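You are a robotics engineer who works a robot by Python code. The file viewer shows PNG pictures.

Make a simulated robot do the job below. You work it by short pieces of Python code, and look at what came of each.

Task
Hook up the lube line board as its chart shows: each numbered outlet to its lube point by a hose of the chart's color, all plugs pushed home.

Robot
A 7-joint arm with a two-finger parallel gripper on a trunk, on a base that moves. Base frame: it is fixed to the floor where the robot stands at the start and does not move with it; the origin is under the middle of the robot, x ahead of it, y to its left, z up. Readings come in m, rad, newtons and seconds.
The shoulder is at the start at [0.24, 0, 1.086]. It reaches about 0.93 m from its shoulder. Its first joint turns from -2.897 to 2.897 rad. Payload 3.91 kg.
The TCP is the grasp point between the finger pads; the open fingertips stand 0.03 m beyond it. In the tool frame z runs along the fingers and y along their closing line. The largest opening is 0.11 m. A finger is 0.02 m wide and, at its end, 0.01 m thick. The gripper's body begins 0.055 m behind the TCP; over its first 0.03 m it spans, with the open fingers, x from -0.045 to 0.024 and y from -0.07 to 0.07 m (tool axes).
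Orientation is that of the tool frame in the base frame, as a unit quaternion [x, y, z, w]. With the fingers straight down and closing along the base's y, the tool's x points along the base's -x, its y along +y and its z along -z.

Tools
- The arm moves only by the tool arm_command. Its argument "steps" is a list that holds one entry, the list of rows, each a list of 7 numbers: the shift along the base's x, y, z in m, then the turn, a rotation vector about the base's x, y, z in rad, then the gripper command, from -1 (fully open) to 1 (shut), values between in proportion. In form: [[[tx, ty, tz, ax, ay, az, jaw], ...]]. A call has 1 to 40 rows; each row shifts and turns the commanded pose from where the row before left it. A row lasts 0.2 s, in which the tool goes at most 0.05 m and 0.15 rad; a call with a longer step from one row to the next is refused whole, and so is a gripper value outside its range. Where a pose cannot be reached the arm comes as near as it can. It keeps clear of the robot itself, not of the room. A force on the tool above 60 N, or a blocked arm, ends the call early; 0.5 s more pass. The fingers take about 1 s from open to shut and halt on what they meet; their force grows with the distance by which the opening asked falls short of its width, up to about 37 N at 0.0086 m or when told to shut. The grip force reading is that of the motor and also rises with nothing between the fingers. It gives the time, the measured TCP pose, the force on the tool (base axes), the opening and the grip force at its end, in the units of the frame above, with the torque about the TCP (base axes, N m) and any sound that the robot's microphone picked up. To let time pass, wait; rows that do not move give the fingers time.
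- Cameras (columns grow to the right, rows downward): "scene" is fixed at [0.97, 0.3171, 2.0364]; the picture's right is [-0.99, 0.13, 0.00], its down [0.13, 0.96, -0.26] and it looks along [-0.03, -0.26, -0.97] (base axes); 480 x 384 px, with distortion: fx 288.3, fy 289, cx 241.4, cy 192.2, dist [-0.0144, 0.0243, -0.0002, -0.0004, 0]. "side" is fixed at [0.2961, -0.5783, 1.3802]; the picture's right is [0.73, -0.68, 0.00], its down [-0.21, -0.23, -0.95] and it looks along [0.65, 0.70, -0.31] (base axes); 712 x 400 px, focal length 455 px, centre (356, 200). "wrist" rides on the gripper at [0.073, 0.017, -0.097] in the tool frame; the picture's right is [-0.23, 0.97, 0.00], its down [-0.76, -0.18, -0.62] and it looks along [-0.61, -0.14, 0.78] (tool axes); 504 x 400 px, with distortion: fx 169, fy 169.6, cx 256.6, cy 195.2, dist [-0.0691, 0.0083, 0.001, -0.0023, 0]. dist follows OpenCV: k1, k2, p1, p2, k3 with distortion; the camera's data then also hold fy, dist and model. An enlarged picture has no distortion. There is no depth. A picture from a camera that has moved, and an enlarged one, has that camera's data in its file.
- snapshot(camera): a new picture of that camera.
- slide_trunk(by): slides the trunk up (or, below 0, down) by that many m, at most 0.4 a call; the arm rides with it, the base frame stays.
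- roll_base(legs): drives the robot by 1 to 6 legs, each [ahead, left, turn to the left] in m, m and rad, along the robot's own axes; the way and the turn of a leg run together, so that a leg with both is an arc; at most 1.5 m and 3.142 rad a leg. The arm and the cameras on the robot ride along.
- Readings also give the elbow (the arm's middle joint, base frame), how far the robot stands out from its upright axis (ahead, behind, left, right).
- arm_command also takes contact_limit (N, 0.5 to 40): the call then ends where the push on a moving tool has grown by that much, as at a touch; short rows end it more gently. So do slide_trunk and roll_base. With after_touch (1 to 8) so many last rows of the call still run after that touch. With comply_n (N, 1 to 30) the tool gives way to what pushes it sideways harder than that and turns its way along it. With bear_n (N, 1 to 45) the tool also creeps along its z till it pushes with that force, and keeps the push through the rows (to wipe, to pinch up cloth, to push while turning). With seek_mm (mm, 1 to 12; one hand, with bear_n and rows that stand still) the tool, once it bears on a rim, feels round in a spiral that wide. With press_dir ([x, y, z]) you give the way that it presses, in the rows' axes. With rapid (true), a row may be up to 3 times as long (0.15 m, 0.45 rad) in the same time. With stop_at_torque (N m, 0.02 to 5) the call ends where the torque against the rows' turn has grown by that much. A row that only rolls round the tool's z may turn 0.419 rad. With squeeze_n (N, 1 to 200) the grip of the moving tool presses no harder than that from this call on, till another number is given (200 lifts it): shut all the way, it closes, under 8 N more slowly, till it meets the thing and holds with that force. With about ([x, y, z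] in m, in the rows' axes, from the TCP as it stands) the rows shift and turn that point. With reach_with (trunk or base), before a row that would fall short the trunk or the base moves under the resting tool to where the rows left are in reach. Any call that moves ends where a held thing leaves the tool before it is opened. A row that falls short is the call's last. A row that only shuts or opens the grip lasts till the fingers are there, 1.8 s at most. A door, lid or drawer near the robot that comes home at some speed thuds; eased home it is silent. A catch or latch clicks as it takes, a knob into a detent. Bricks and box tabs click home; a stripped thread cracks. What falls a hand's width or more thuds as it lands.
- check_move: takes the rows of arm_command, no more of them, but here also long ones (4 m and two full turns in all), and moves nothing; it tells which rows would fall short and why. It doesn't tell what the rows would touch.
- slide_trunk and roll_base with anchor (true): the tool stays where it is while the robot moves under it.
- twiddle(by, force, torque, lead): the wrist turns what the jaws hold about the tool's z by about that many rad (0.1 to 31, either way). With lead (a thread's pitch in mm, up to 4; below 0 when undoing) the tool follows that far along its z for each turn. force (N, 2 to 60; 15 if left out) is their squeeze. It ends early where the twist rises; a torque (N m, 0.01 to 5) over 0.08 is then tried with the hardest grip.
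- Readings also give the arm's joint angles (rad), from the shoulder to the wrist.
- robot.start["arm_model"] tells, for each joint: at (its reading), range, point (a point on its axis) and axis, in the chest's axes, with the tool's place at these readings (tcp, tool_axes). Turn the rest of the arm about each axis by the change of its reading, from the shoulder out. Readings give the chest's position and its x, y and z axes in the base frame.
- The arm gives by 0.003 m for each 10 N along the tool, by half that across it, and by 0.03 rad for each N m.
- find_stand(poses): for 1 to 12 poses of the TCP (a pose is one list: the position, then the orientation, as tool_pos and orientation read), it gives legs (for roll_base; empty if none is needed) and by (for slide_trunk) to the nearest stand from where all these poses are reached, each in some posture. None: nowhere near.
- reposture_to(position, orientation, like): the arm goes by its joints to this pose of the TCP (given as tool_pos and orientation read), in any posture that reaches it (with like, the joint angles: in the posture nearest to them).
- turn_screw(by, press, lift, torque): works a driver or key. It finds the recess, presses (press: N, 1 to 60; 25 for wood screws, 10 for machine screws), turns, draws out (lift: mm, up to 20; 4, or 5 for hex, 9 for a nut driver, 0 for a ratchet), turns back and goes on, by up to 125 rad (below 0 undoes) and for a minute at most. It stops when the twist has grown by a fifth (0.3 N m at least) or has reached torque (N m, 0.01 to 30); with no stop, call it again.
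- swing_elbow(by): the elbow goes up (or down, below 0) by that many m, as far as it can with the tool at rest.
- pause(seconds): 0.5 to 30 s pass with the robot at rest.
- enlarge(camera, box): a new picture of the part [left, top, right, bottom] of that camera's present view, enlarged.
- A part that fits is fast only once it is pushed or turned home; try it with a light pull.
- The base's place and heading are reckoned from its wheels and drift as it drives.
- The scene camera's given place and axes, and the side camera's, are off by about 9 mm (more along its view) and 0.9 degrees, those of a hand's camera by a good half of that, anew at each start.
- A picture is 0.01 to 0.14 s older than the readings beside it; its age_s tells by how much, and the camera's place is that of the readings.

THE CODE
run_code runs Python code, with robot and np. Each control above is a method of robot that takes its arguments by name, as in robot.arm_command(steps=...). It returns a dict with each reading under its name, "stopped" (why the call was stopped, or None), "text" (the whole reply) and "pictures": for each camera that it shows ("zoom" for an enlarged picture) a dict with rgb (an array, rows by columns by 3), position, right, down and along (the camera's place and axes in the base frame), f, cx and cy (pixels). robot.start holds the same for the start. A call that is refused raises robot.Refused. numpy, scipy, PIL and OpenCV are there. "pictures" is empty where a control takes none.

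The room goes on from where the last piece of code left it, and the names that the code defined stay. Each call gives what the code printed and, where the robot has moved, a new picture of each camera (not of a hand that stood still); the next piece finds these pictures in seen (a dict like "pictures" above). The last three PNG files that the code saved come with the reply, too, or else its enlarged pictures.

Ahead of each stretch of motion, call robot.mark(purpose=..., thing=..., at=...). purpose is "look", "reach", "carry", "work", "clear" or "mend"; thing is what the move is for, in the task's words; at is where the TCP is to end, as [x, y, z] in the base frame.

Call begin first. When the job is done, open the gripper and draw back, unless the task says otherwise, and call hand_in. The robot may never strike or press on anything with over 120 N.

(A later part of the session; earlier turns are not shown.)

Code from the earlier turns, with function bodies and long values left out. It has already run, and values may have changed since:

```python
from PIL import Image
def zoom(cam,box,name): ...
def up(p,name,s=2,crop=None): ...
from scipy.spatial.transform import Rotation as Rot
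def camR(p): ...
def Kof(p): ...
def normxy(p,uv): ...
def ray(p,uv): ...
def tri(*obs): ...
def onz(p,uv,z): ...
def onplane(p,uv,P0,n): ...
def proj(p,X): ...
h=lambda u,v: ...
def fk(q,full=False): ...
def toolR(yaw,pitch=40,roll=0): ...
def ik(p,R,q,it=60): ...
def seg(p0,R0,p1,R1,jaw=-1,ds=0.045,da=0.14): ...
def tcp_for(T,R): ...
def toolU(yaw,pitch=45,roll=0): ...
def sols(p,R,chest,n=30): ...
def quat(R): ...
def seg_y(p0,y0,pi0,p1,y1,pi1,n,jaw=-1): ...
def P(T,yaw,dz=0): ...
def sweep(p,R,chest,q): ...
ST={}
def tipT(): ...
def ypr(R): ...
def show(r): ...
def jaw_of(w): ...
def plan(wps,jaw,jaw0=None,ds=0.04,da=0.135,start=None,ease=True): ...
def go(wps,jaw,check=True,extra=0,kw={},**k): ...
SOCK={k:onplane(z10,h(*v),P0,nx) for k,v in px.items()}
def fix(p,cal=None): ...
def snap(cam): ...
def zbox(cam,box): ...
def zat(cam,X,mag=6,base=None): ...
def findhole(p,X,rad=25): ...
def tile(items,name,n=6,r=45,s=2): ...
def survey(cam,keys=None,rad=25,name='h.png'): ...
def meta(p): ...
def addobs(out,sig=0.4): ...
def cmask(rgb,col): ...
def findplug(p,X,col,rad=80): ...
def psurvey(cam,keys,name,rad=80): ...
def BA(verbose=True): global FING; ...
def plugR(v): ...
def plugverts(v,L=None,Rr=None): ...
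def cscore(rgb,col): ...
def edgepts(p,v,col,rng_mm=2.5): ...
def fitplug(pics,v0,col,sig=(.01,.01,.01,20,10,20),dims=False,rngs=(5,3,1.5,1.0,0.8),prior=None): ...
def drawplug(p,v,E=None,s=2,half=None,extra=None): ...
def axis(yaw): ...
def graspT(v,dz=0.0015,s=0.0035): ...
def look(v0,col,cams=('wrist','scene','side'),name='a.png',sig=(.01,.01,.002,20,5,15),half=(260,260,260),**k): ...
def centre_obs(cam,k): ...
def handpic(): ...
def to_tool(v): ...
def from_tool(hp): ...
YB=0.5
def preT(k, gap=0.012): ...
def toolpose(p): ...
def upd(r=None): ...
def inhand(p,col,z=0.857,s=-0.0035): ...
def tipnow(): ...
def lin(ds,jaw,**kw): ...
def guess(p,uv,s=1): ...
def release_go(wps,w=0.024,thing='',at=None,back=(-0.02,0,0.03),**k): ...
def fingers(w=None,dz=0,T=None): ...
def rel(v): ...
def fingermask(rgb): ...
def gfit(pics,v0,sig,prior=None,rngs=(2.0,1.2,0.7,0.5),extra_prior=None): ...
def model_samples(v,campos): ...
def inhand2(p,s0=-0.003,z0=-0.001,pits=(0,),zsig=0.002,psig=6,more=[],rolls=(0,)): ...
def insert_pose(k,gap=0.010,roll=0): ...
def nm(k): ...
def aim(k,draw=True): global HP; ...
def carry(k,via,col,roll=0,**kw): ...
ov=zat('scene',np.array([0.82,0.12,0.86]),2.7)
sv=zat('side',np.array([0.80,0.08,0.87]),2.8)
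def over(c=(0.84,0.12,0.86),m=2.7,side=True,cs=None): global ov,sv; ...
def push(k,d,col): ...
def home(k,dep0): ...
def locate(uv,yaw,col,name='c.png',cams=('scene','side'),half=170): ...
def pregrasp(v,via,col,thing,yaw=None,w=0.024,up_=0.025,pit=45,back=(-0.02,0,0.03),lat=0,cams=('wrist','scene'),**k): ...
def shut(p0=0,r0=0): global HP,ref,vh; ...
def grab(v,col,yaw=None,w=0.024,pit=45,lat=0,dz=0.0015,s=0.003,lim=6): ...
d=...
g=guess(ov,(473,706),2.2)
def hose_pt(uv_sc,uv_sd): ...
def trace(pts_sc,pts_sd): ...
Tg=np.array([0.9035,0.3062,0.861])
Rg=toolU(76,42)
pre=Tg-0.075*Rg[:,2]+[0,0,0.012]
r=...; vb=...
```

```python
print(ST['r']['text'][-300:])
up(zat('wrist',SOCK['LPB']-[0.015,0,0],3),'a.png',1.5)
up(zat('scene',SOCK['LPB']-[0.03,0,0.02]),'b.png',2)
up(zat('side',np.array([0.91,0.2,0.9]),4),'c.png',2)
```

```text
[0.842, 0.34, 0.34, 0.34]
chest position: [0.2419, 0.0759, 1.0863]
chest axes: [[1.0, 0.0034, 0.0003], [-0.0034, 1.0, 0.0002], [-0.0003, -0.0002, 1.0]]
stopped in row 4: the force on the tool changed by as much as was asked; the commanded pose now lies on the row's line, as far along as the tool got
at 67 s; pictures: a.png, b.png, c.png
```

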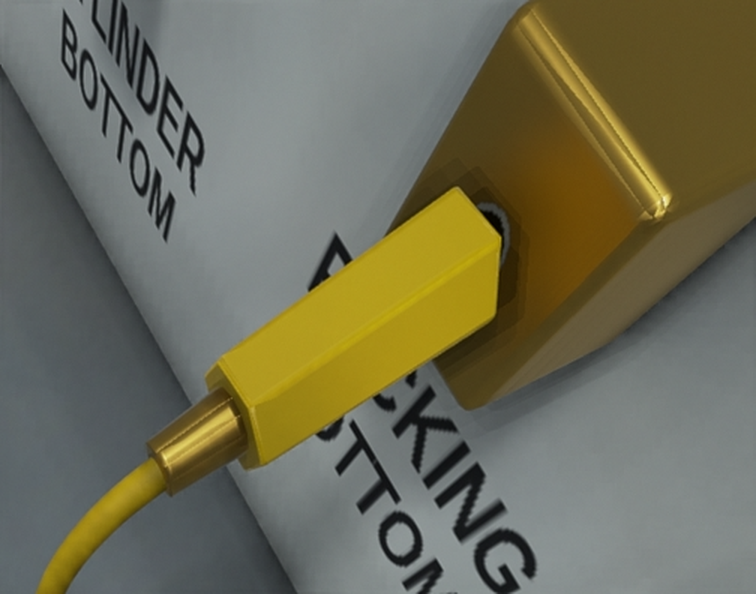

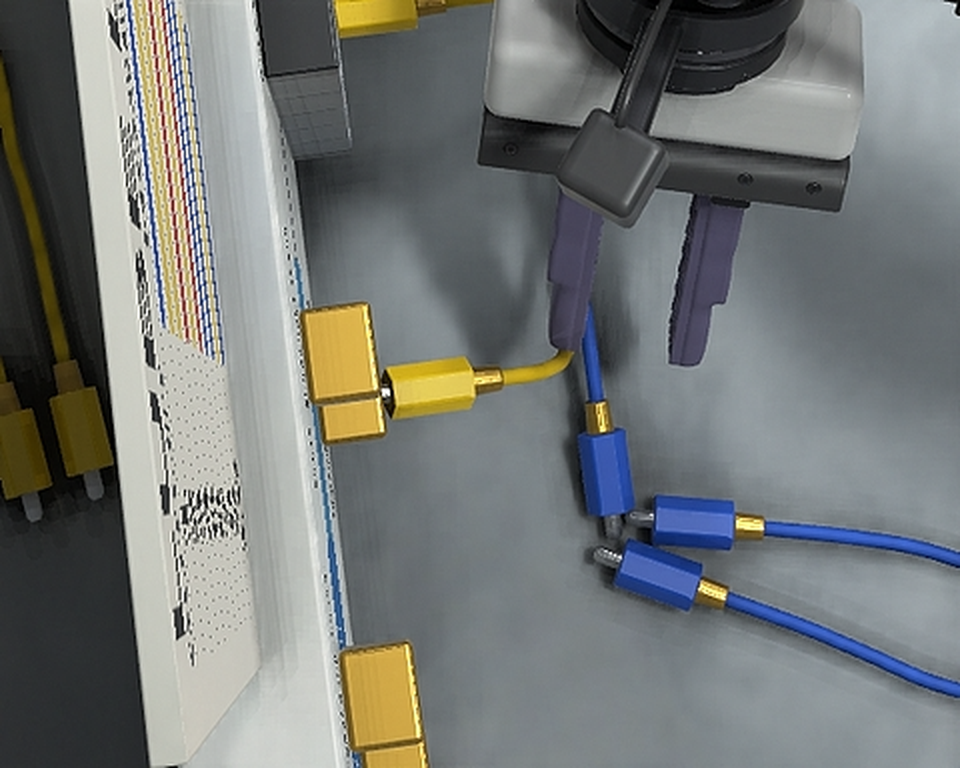

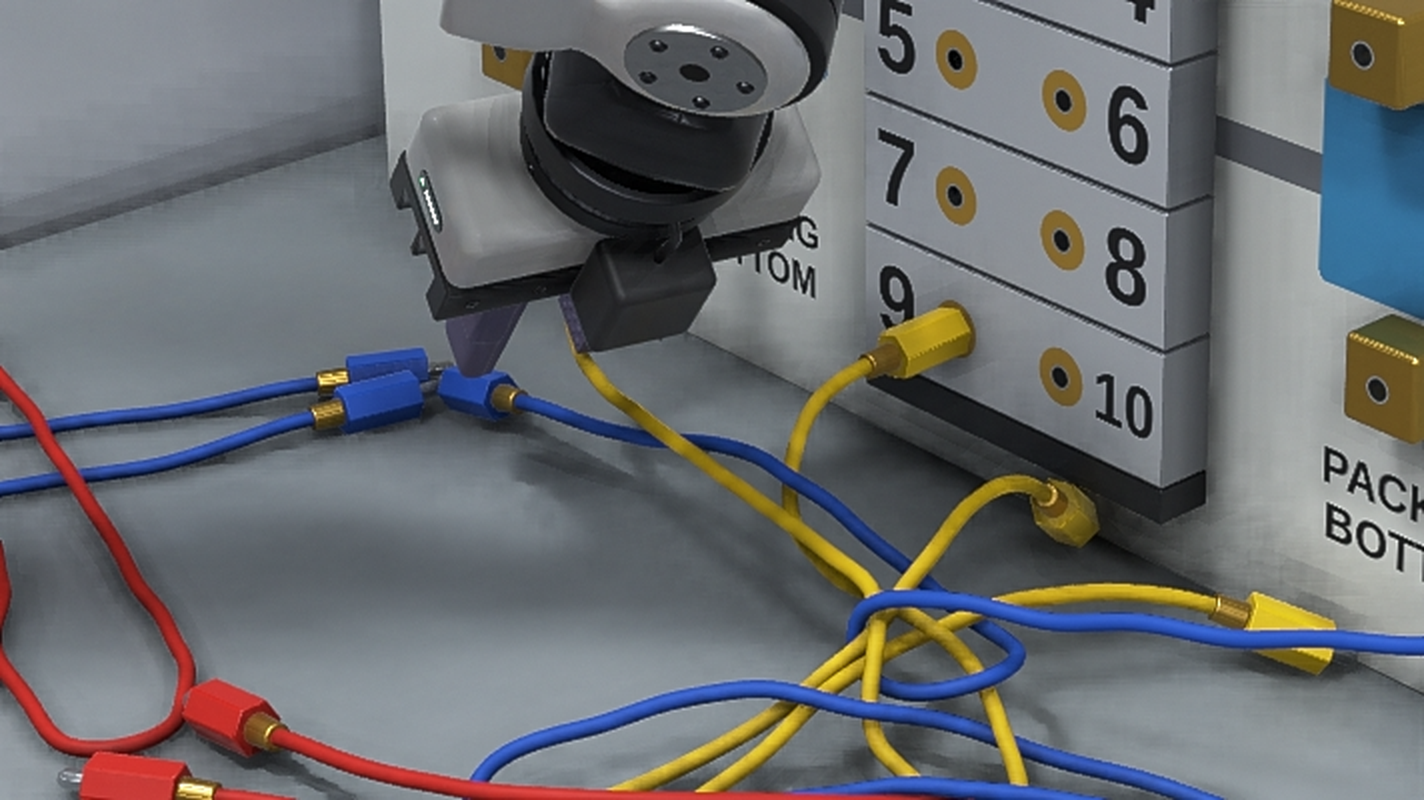

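```python
tg=np.array([0.882,0.272,0.925])
robot.mark(purpose='mend',thing='free the yellow hose from under the fingertip',at=list(tcp_for(tg,toolU(42,45))))
r=go([(tipT()+[-0.004,-0.012,0.022],70,43),(tg,42,45)],jaw_of(0.027),ds=0.02,da=0.11)
up(zat('wrist',SOCK['LPB']-[0.04,0,0.03],2.2),'a.png',1.6)
up(zat('scene',SOCK['LPB']-[0.05,0,0.04]),'b.png',2)
up(zat('side',np.array([0.92,0.24,0.9]),4),'c.png',2)
```

```text
t 68.6 stop None | T [0.8794 0.272  0.923 ] ypr [42.3 44.4  0.5] F [0.3, 0.7, -0.1] M [-0.05, 0.0, 0.02] w 0.0267 gf 0.1
   q [-1.21, 1.899, 1.752, 2.084, 2.164, 1.337, -1.77] elbow [0.4947, 0.3864, 1.1947] chest [0.2422, 0.0761, 1.0862] []
at 69 s; pictures: scene, wrist, side, a.png, b.png, c.png
```

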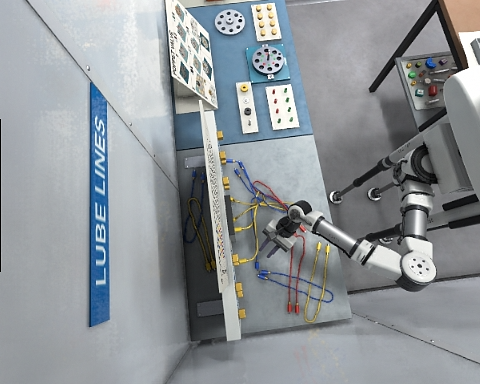

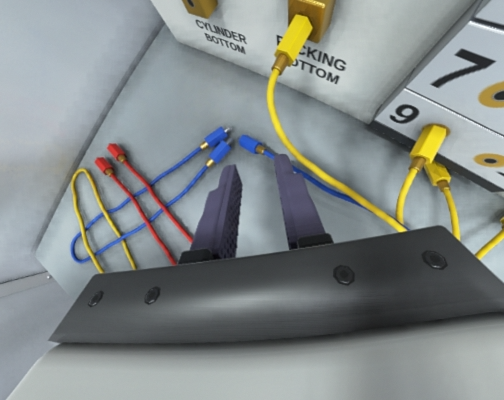

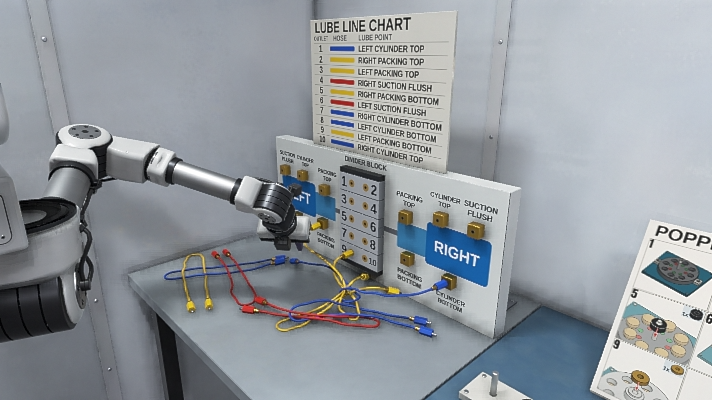

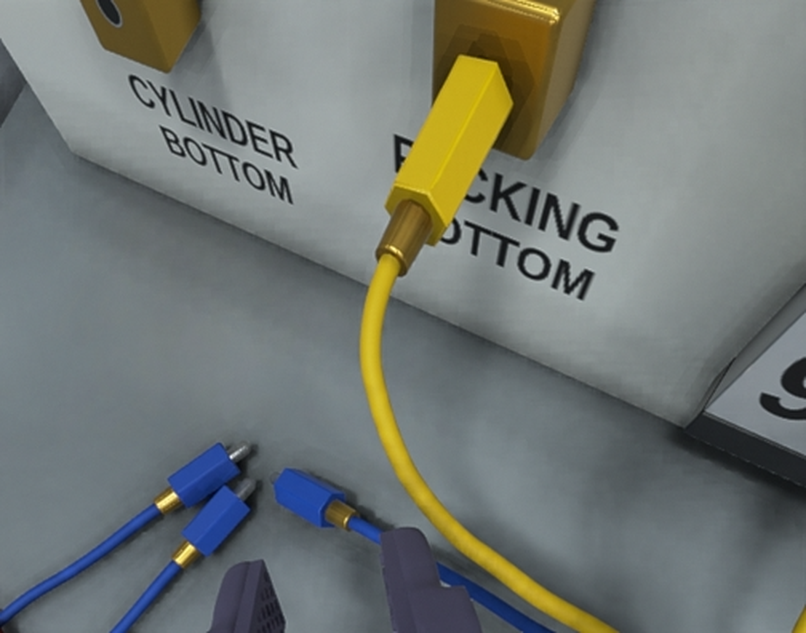

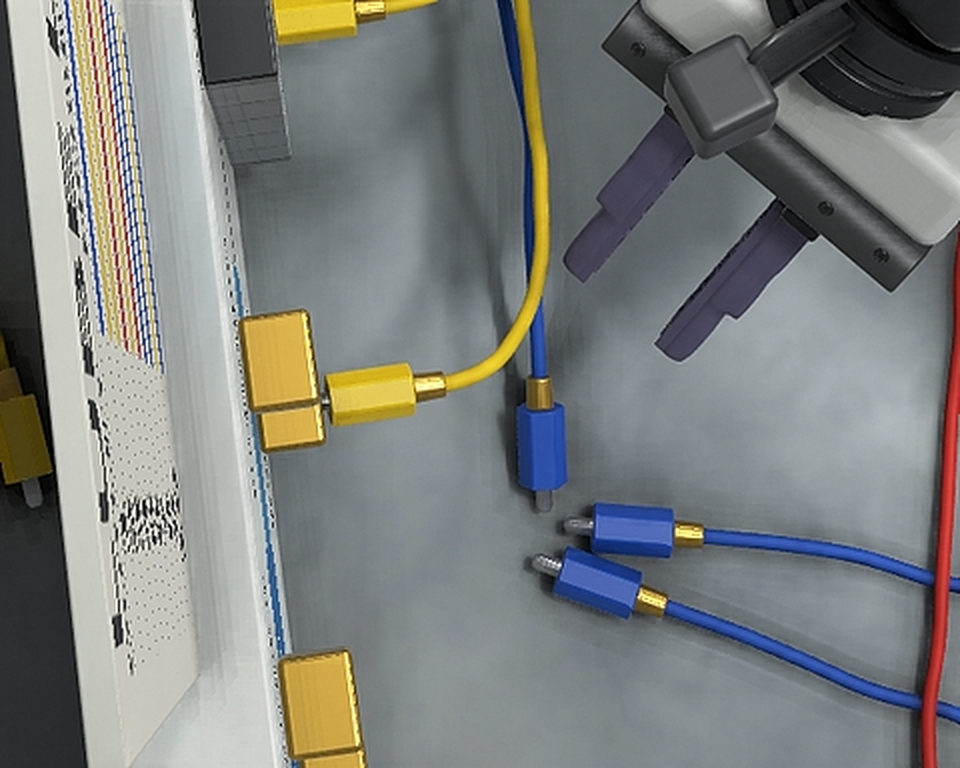

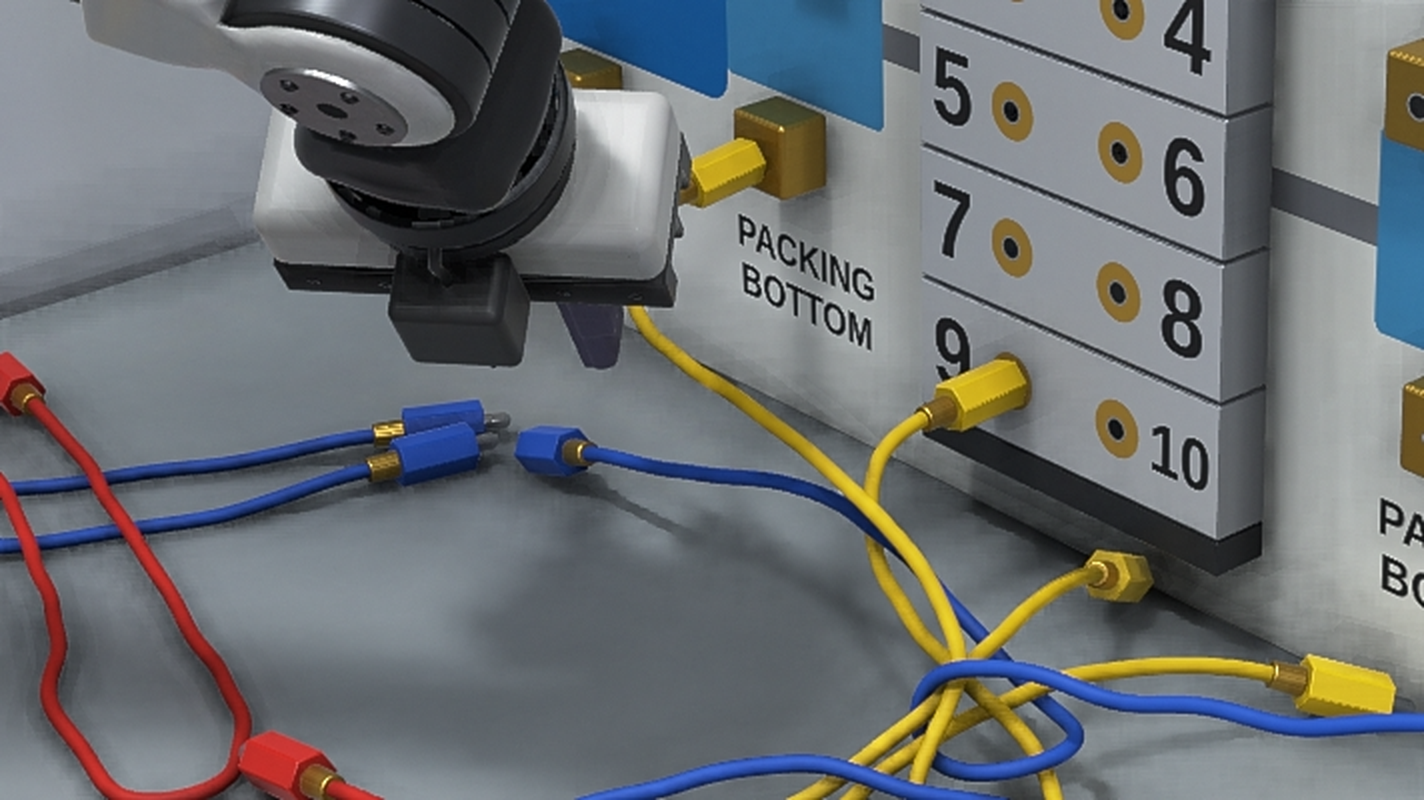

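```python
COL={'1':'b','2':'y','3':'y','4':'r','5':'y','6':'r','7':'b','8':'b','9':'y','10':'b','LCT':'b','RPT':'y','LPT':'y','RS':'r','RPB':'y','LS':'r','RCB':'b','LCB':'b','LPB':'y','RCT':'b'}
def seat(k,cams=('scene','side'),rolls=(0,15,30,45),half=150,out=0):
    c=SOCK[k]-axis(YB)*(0.013+out);pics=[zat(cm,c) for cm in cams];res=[]
    for ro in rolls:
        res.append(gfit2(pics,np.r_[c,YB,0,ro]))
    v,E,med,n=max(res,key=lambda o:o[3]-10*o[2]);front=v[:3]+plugR(v)[:,0]*0.013
    print(k,'front-hole mm',((front-SOCK[k])*1000).round(1),'ypr',v[3:].round(1),'med',round(med,2),n)
    return v,np.hstack([drawplug(p,v,e,3 if p['cam']!='wrist' else 1,half) for p,e in zip(pics,E)])
def gfit2(pics,v0):
    global model_samples
    ms=model_samples;model_samples=lambda v,c:[s for s in ms(v,c) if s[2] not in('pin',)]
    try: return gfit(pics,v0,(.004,.002,.002,6,6,20),rngs=(2.0,1.5,1.0,0.7))
    finally: model_samples=ms
vL,A=seat('LPB',('scene','side','wrist'),out=0.001);_,B=seat('9',('scene','side','wrist'));_,C=seat('RCB',('scene','side','side'))
Image.fromarray(np.vstack([A,B,C])).save('a.png')
```

```text
LPB front-hole mm [-1.6  0.7 -1. ] ypr [ 1.3  6.5 -3.8] med 0.52 214
9 front-hole mm [-0.   0.1 -0.4] ypr [ 0.5  1.9 45.3] med 0.4 230
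RCB front-hole mm [-0.8  2.  -0.9] ypr [-0.5 -2.4 63.7] med 0.58 193
at 69 s; pictures: a.png
```

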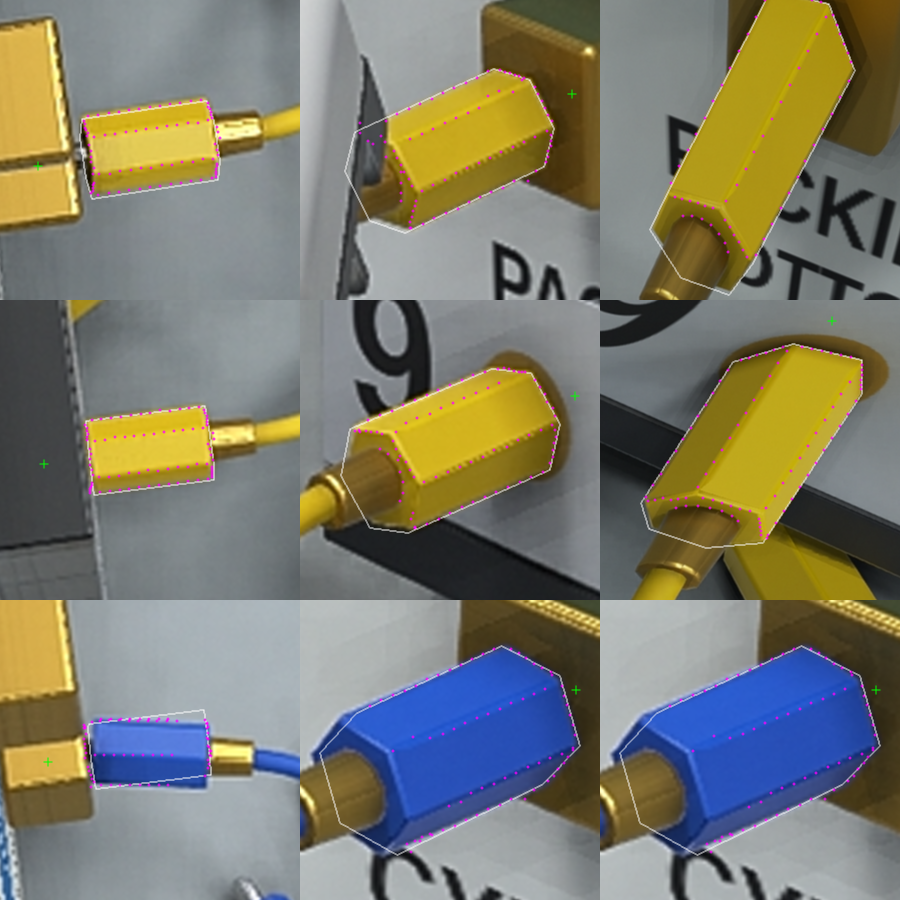

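```python
Tg=vL[:3]+plugR(vL)[:,0]*0.001+[0,0,0.001]
robot.mark(purpose='mend',thing='press the yellow plug in LEFT PACKING BOTTOM home again',at=list(tcp_for(Tg,toolU(1,39))))
r=go([(np.array([0.885,0.28,0.965]),30,43),(Tg+[-0.03,0,0.032],4,39),(Tg+[-0.014,0,0.018],1,39)],jaw_of(0.026),ds=0.025,da=0.11)
p=handpic();v2,E,med,n=gfit2([zat('wrist',vL[:3])],vL);print(v2-vL,med,n)
Tg[:2]+=np.clip(v2[:2]-vL[:2],-.002,.002)
r=go([(Tg,1,39)],jaw_of(0.026),ds=0.01,kw=dict(contact_limit=5))
if not r['stopped']:
    r=upd(robot.arm_command(steps=[[[0,0,0,0,0,0,1.0]]]));show(r)
    up(handpic(),'b.png',1.2)
    rv=[0,-np.radians(6)/3,0]
    print((Rot.from_rotvec(np.array(rv)*3).as_matrix()@ST['R'])[:,2])
    about=SOCK['LPB']+[0.004,0,0]-ST['p']
```

```text
t 70.5 stop None | T [0.9513 0.2909 0.9689] ypr [ 1.3 39.  -0.3] F [-0.4, 0.5, 0.3] M [-0.03, -0.01, -0.03] w 0.0262 gf 0.0
   q [-1.321, 1.778, 1.576, 1.766, 1.721, 0.927, -0.585] elbow [0.4616, 0.4077, 1.1595] chest [0.2427, 0.0768, 1.0873] []
[-0.0007 -0.0001  0.0002  0.4073 -0.9504 -1.5385] 0.38400291676444576 88
t 71.8 stop None | T [0.9657 0.2922 0.9505] ypr [ 1.2 39.2  0.2] F [-0.1, -0.5, 0.6] M [-0.01, -0.01, -0.05] w 0.0262 gf 0.1
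   q [-1.285, 1.754, 1.611, 1.728, 1.758, 0.906, -0.586] elbow [0.4756, 0.4054, 1.1522] chest [0.2429, 0.0768, 1.0873] []
t 72.5 stop None | T [0.9642 0.2922 0.9508] ypr [ 1.  39.1  0.1] F [-1.7, -0.6, 1.4] M [0.01, 0.01, -0.04] w 0.0143 gf 37.1
   q [-1.288, 1.752, 1.609, 1.73, 1.756, 0.904, -0.579] elbow [0.4741, 0.4105, 1.1516] chest [0.2426, 0.0767, 1.0873] []
[ 0.7088  0.0125 -0.7053]
at 73 s; pictures: scene, wrist, side, b.png
```

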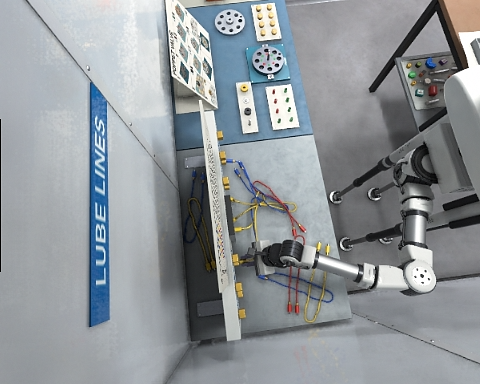

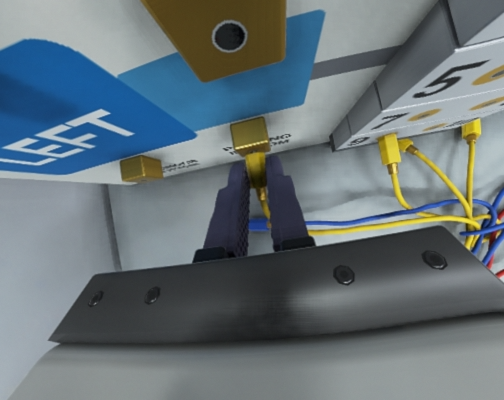

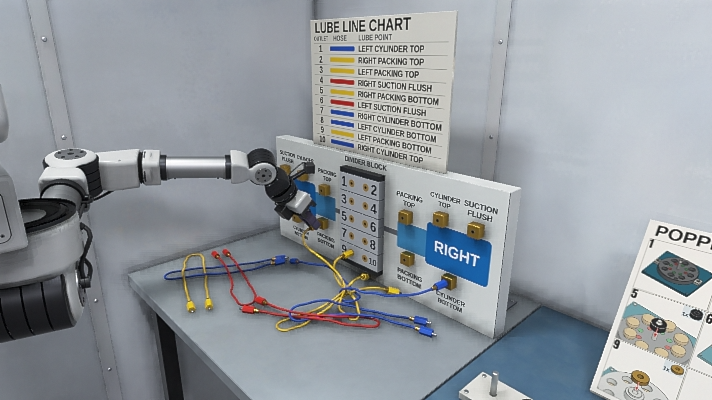

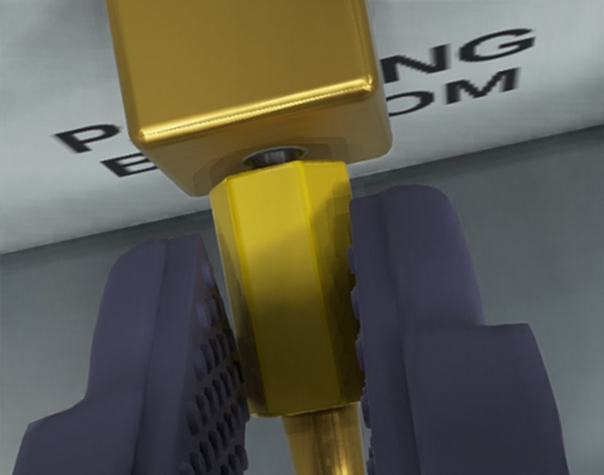

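```python
a=axis(YB);T0=tipT()
robot.mark(purpose='work',thing='push yellow hose plug home in LEFT PACKING BOTTOM',at=list(ST['p']+a*0.003))
rows=[list(a*s)+[0,float(np.radians(g)),0,1.0] for s,g in((0.001,2.5),(0.002,2.5),(0.002,0),(0.0015,0),(0.001,0))]
r=upd(robot.arm_command(steps=[rows],about=[float(x) for x in about],contact_limit=20));show(r);print(tipT()-T0)
up(handpic(),'a.png',1.2)
back=0.0062+max(0,-r['contact_force'][0])*0.00017
r=lin([-a*back*0.6,-a*back*0.4,a*0,a*0],1.0);print(tipT()-T0)
up(handpic(),'b.png',1.2)
```

```text
t 73.7 stop None | T [0.9664 0.2918 0.9517] ypr [ 0.8 33.6  0.3] F [-12.7, -2.4, 3.7] M [-0.06, 0.24, 0.02] w 0.0143 gf 36.9
   q [-1.23, 1.773, 1.606, 1.642, 1.642, 0.998, -0.496] elbow [0.4932, 0.3965, 1.159] chest [0.242, 0.0769, 1.0859] []
[ 0.0022 -0.0004  0.0009]
t 74.6 stop None | T [0.9672 0.2923 0.951 ] ypr [ 0.9 34.5  0.5] F [5.9, 0.7, 2.4] M [0.04, -0.18, 0.08] w 0.0143 gf 37.7
   q [-1.243, 1.773, 1.606, 1.665, 1.665, 0.981, -0.517] elbow [0.4878, 0.4006, 1.1604] chest [0.2424, 0.0773, 1.0865] []
[0.003  0.0002 0.0002]
at 75 s; pictures: scene, wrist, side, a.png, b.png
```

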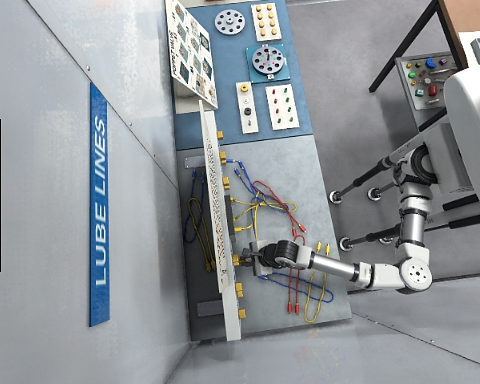

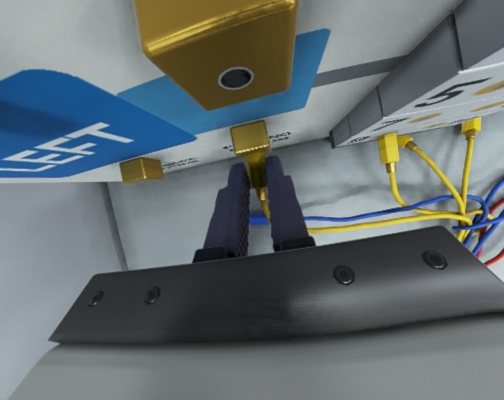

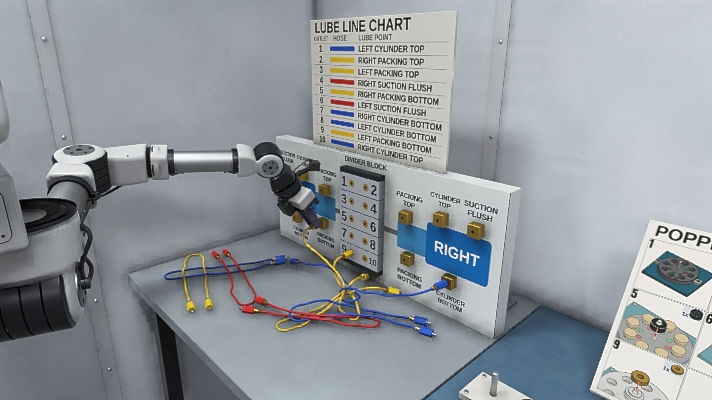

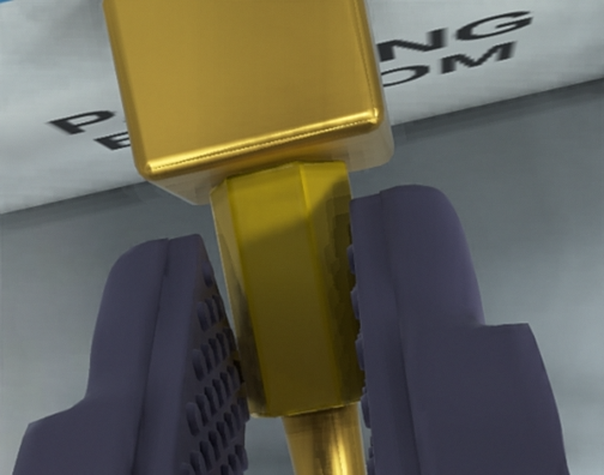

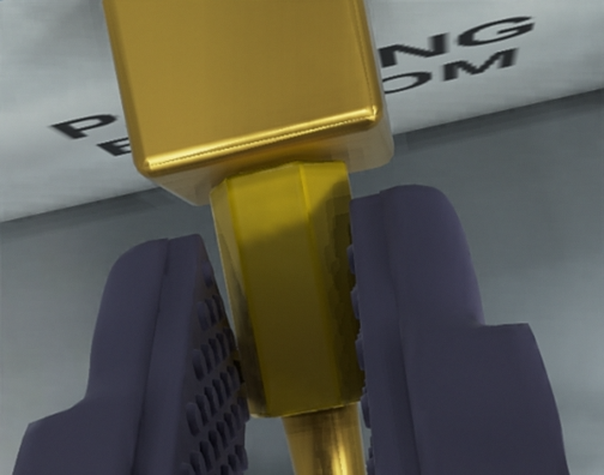

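```python
r=release_go([(np.array([0.895,0.292,0.975]),25,42),(np.array([0.876,0.288,0.925]),52,43)],0.034,'free plug of the blue hose',at=[0.893,0.29,0.882],back=(-0.015,0,0.025),ds=0.03,da=0.11)
vb,pics=look(np.array([0.905,0.308,0.86,88,-18,0]),'b',cams=('wrist','scene','side'),name='c.png',sig=(.01,.01,.004,15,15,20),rngs=(5,4,3,2,1.5,1,.8),half=(200,))
ov=zat('scene',np.array([0.9,0.26,0.88]),6);up(ov,'a.png',2.2)
sv=zat('side',np.array([0.92,0.24,0.9]),4);up(sv,'b.png',2)
```

```text
opened 0.0345
t 78.4 stop None | T [0.8711 0.286  0.925 ] ypr [51.8 42.6 -0.2] F [0.5, 0.5, -0.7] M [0.02, 0.0, 0.01] w 0.0345 gf 0.2
   q [-1.19, 1.868, 1.726, 2.033, 2.107, 1.456, -1.843] elbow [0.5049, 0.3836, 1.1862] chest [0.2421, 0.0773, 1.0865] []
plug [  0.9092   0.3112   0.8602  85.2386 -17.3963  -0.8966] sd [0.     0.0001 0.0001 0.2635 0.4497 0.7187] rms 0.77 [61, 64, 49]
at 78 s; pictures: scene, wrist, side, c.png, a.png, b.png
```

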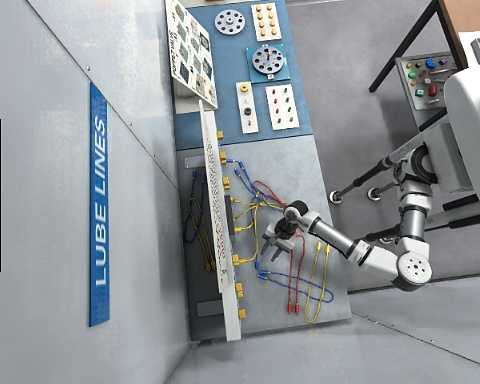

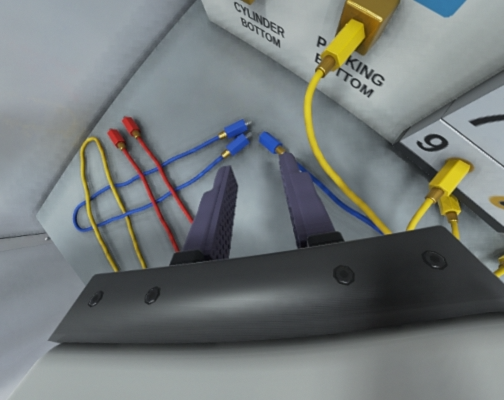

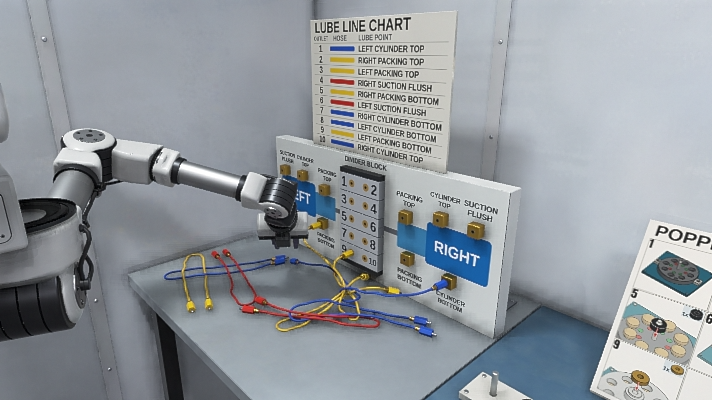

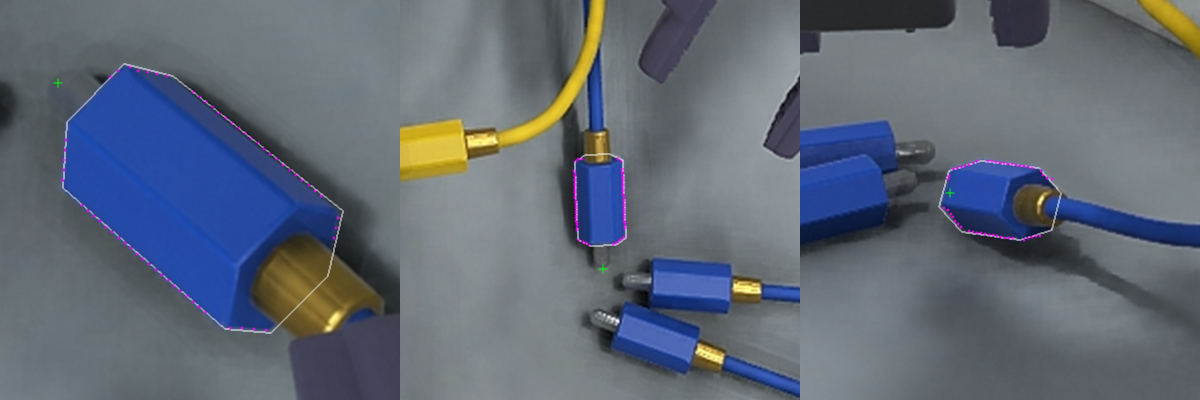

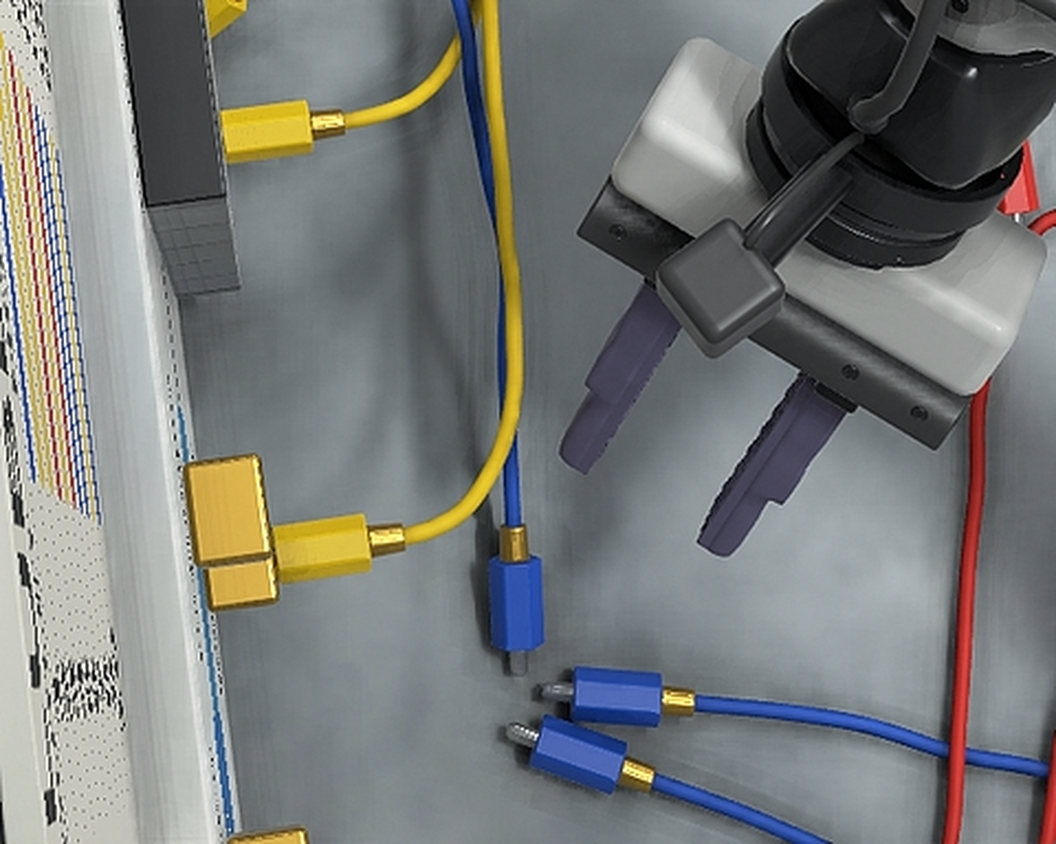

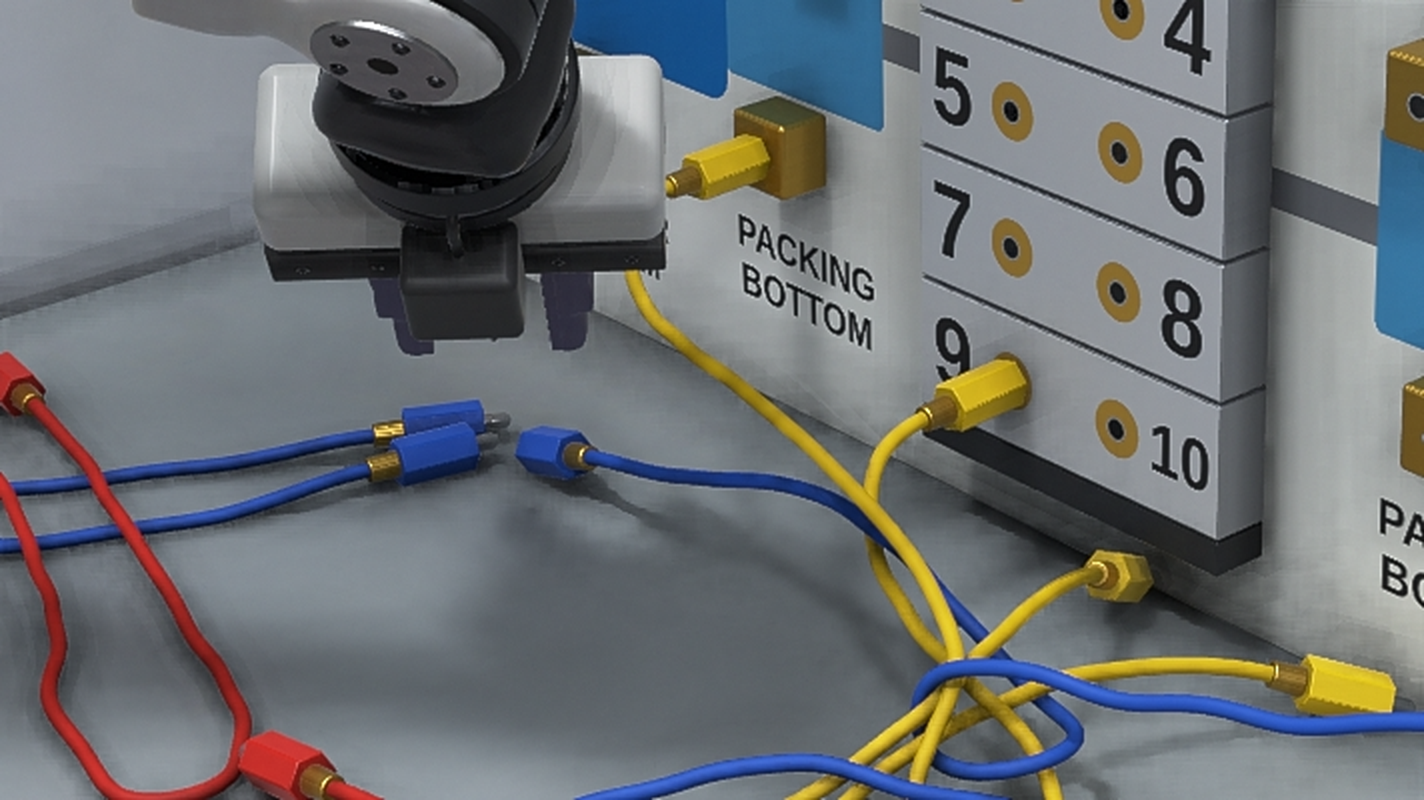

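```python
def trace(pts_sc,pts_sd,verbose=True):
    S=np.array(pts_sd,float)/2;t=np.linspace(0,len(S)-1,150);Sd=np.c_[np.interp(t,range(len(S)),S[:,0]),np.interp(t,range(len(S)),S[:,1])];out=[]
    fo,fs=fix(ov),fix(sv)
    for u in pts_sc:
        c=[tri((fo,np.array(u)/2.2),(fs,s)) for s in Sd];X,e=min(c,key=lambda a:a[1][0]);out.append(X)
        if verbose:print(u,X.round(3),e)
    return np.array(out)
def dens(P,step=0.004):
    P=np.array(P);s=np.r_[0,np.cumsum(np.linalg.norm(np.diff(P,axis=0),axis=1))];t=np.arange(0,s[-1],step)
    return np.stack([np.interp(t,s,P[:,i]) for i in range(3)],1)
def boxes(w):
    B={'housing':((-0.024,0.024),(-0.053,0.053),(-0.11,-0.055)),'bulge':((-0.045,-0.02),(-0.02,0.02),(-0.11,-0.055)),'wrist':((-0.042,0.042),(-0.042,0.042),(-0.24,-0.11)),'cam':((0.058,0.10),(-0.002,0.04),(-0.13,-0.085))}
    for s,n in((1,'R'),(-1,'L')):
        B['tip'+n]=((-0.01,0.01),tuple(sorted((s*w/2,s*(w/2+0.01)))),(0.005,0.03));B['fin'+n]=((-0.011,0.011),tuple(sorted((s*w/2,s*(w/2+0.014)))),(-0.055,0.005))
    return B
def clear(T,R,w,P,rad=0.0025):
    loc=(P-(T-0.03*R[:,2]))@R;out={}
    for n,b in boxes(w).items():
        b=np.array(b);q=np.abs(loc-b.mean(1))-(b[:,1]-b[:,0])/2
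        out[n]=(np.linalg.norm(np.maximum(q,0),axis=1)+np.minimum(q.max(1),0)).min()-rad
    return out
def report(T,yaw,pit,w,**sets):
    s=''
    for k,P in sets.items():
        c=clear(np.array(T),toolU(yaw,pit),w,P);s+=' | %s '%k+' '.join('%s %.0f'%(n,1000*d) for n,d in c.items() if d<0.004)
    print(np.array(T).round(3),yaw,pit,s)
Y=trace([(480,495),(505,440),(515,380),(512,280),(502,180),(493,60)],[(632,270),(645,315),(680,345),(740,388),(800,435),(860,497),(915,565),(950,630)])
Y=dens(np.vstack([[0.944,0.291,0.95],[0.925,0.287,0.947],Y]))
Bs=trace([(513,520),(511,460),(503,330),(492,210),(470,60)],[(590,455),(650,468),(720,476),(790,485),(840,503),(880,540),(960,615)])
Bs=dens(np.vstack([vb[:3]-plugR(vb)[:,0]*0.018,Bs]))
for yaw,w,lat in((45,0.04,-0.003),(52,0.036,-0.002),(60,0.032,-0.001)):
    T=vb[:3]+axis(yaw)*0.005+axis(yaw+90)*lat;T[2]=0.86
    for off in([-0.03,-0.012,0.04],[-0.015,-0.006,0.03],[-0.003,-0.003,0.022],[0,0,0.01],[0,0,0]): report(T+off,yaw,42,w,Y=Y,B=Bs)
```

```text
(480, 495) [0.92  0.281 0.931] [0.0007, 0.0007]
(505, 440) [0.911 0.267 0.938] [0.0001, 0.0001]
(515, 380) [0.905 0.251 0.928] [0.0001, 0.0001]
(512, 280) [0.902 0.222 0.926] [0.0002, 0.0002]
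(502, 180) [0.901 0.193 0.922] [0.0, 0.0]
(493, 60) [0.898 0.157 0.916] [0.0001, 0.0001]
(513, 520) [0.907 0.288 0.868] [0.0002, 0.0002]
(511, 460) [0.906 0.27  0.873] [0.0, 0.0]
(503, 330) [0.904 0.233 0.883] [0.0002, 0.0002]
(492, 210) [0.903 0.198 0.894] [0.0002, 0.0002]
(470, 60) [0.904 0.154 0.899] [0.0001, 0.0001]
[0.885 0.301 0.9  ] 45 42  | Y  | B 
[0.9   0.307 0.89 ] 45 42  | Y finR 1 | B 
[0.912 0.31  0.882] 45 42  | Y housing 4 finR -4 | B 
[0.915 0.313 0.87 ] 45 42  | Y housing -4 finR -3 | B 
[0.915 0.313 0.86 ] 45 42  | Y housing -8 finR -1 | B tipR 3 finR 2
[0.884 0.302 0.9  ] 52 42  | Y  | B 
[0.899 0.308 0.89 ] 52 42  | Y finR 1 | B 
[0.911 0.311 0.882] 52 42  | Y housing 1 finR -6 | B 
[0.914 0.314 0.87 ] 52 42  | Y housing -8 finR -5 | B 
[0.914 0.314 0.86 ] 52 42  | Y housing -14 finR -1 | B finR 3
[0.883 0.303 0.9  ] 60 42  | Y  | B 
[0.898 0.309 0.89 ] 60 42  | Y finR -0 | B 
[0.91  0.312 0.882] 60 42  | Y housing 0 finR -8 | B 
[0.913 0.315 0.87 ] 60 42  | Y housing -9 finR -7 | B 
[0.913 0.315 0.86 ] 60 42  | Y housing -16 finR 1 | B
at 78 s; pictures: none, as the robot has not moved
```

```python
yaw=47;Tg=vb[:3]+axis(yaw)*0.002+axis(yaw+90)*(-0.004);Tg[2]=0.8597;print(Tg)
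r=go([(np.array([0.884,0.298,0.897]),48,42),(np.array([0.904,0.306,0.884]),47,42),(Tg+[-0.001,-0.001,0.013],47,42),(Tg,47,42)],jaw_of(0.0345),ds=0.012,kw=dict(contact_limit=4))
up(zbox('wrist',[196,110,336,221]),'a.png',1.5);up(zat('scene',Tg),'b.png',1.5)
```

```text
[0.9135 0.3099 0.8597]
t 82.2 stop None | T [0.9154 0.3104 0.8592] ypr [47.3 41.9 -0.1] F [0.0, -0.1, 0.4] M [-0.01, -0.06, 0.01] w 0.0345 gf 0.1
   q [-1.138, 1.765, 1.852, 1.873, 2.224, 1.293, -1.747] elbow [0.5216, 0.3864, 1.1477] chest [0.2431, 0.0771, 1.0858] []
at 82 s; pictures: scene, wrist, side, a.png, b.png
```

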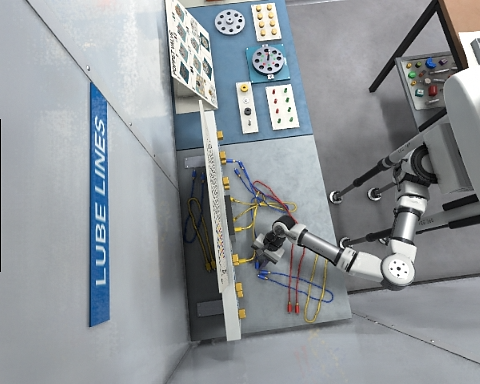

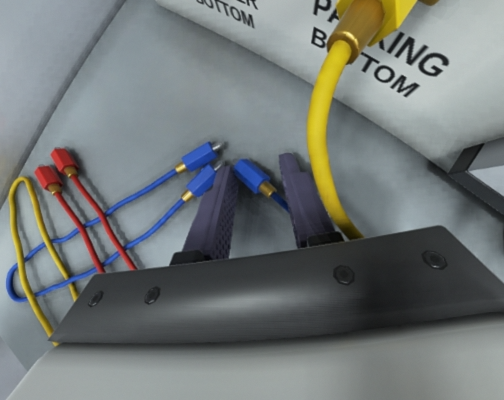

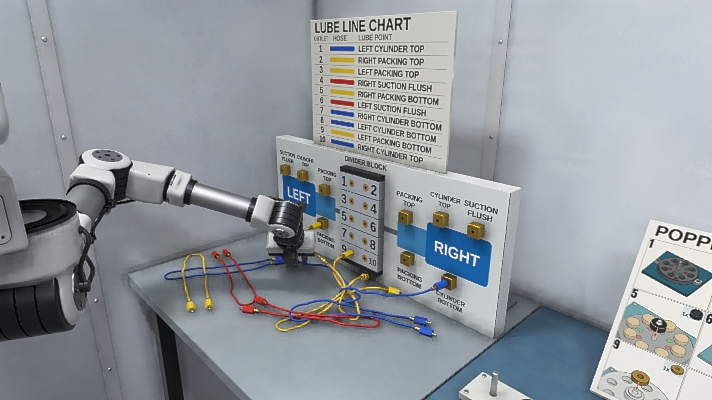

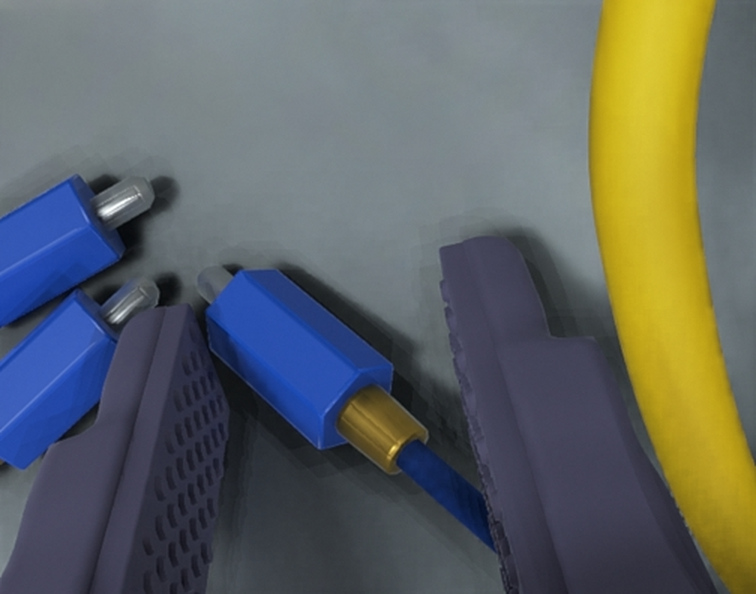

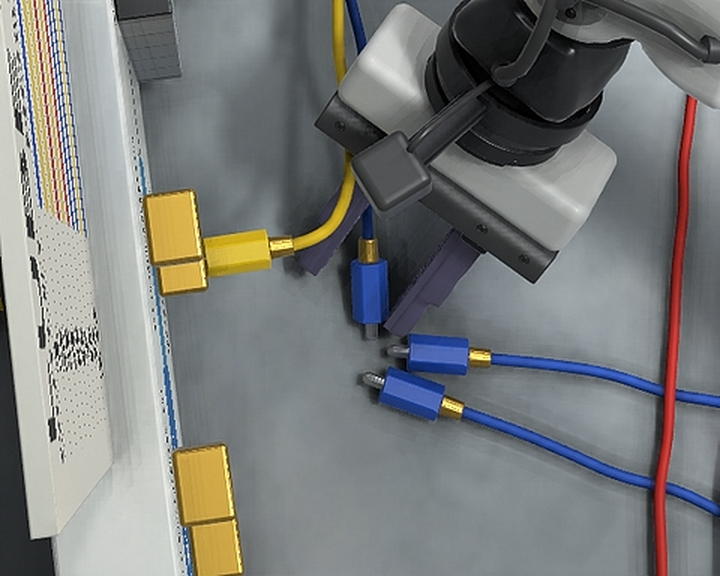

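```python
r=upd(robot.arm_command(steps=[[[0,0,0,0,0,0,jaw_of(w)] for w in (0.029,0.024,0.019)]]));show(r)
up(zbox('wrist',[196,110,336,221]),'a.png',1.5)
y0=ypr(ST['R'])[0]
vb,pics=look(np.r_[tipT()-axis(y0)*0.003,y0+12,-15,0],'b',cams=('wrist','scene'),name='c.png',sig=(.01,.01,.003,15,15,20),rngs=(4,3,2,1.5,1,.8),half=(260,));print(rel(vb))
```

```text
t 84.1 stop None | T [0.9148 0.3095 0.8592] ypr [47.3 42.2  0.1] F [0.3, 0.1, 1.3] M [-0.01, 0.0, 0.0] w 0.017 gf 2.1
   q [-1.136, 1.765, 1.855, 1.876, 2.231, 1.297, -1.752] elbow [0.5226, 0.385, 1.144] chest [0.243, 0.077, 1.0859] []
plug [  0.9151   0.3124   0.8607  63.3119 -16.8441  40.8127] sd [0.0001 0.0001 0.0003 0.2165 0.979  0.6752] rms 1.82 [55, 26]
[0.0023 0.0018 0.0015]
at 84 s; pictures: scene, wrist, side, a.png, c.png
```

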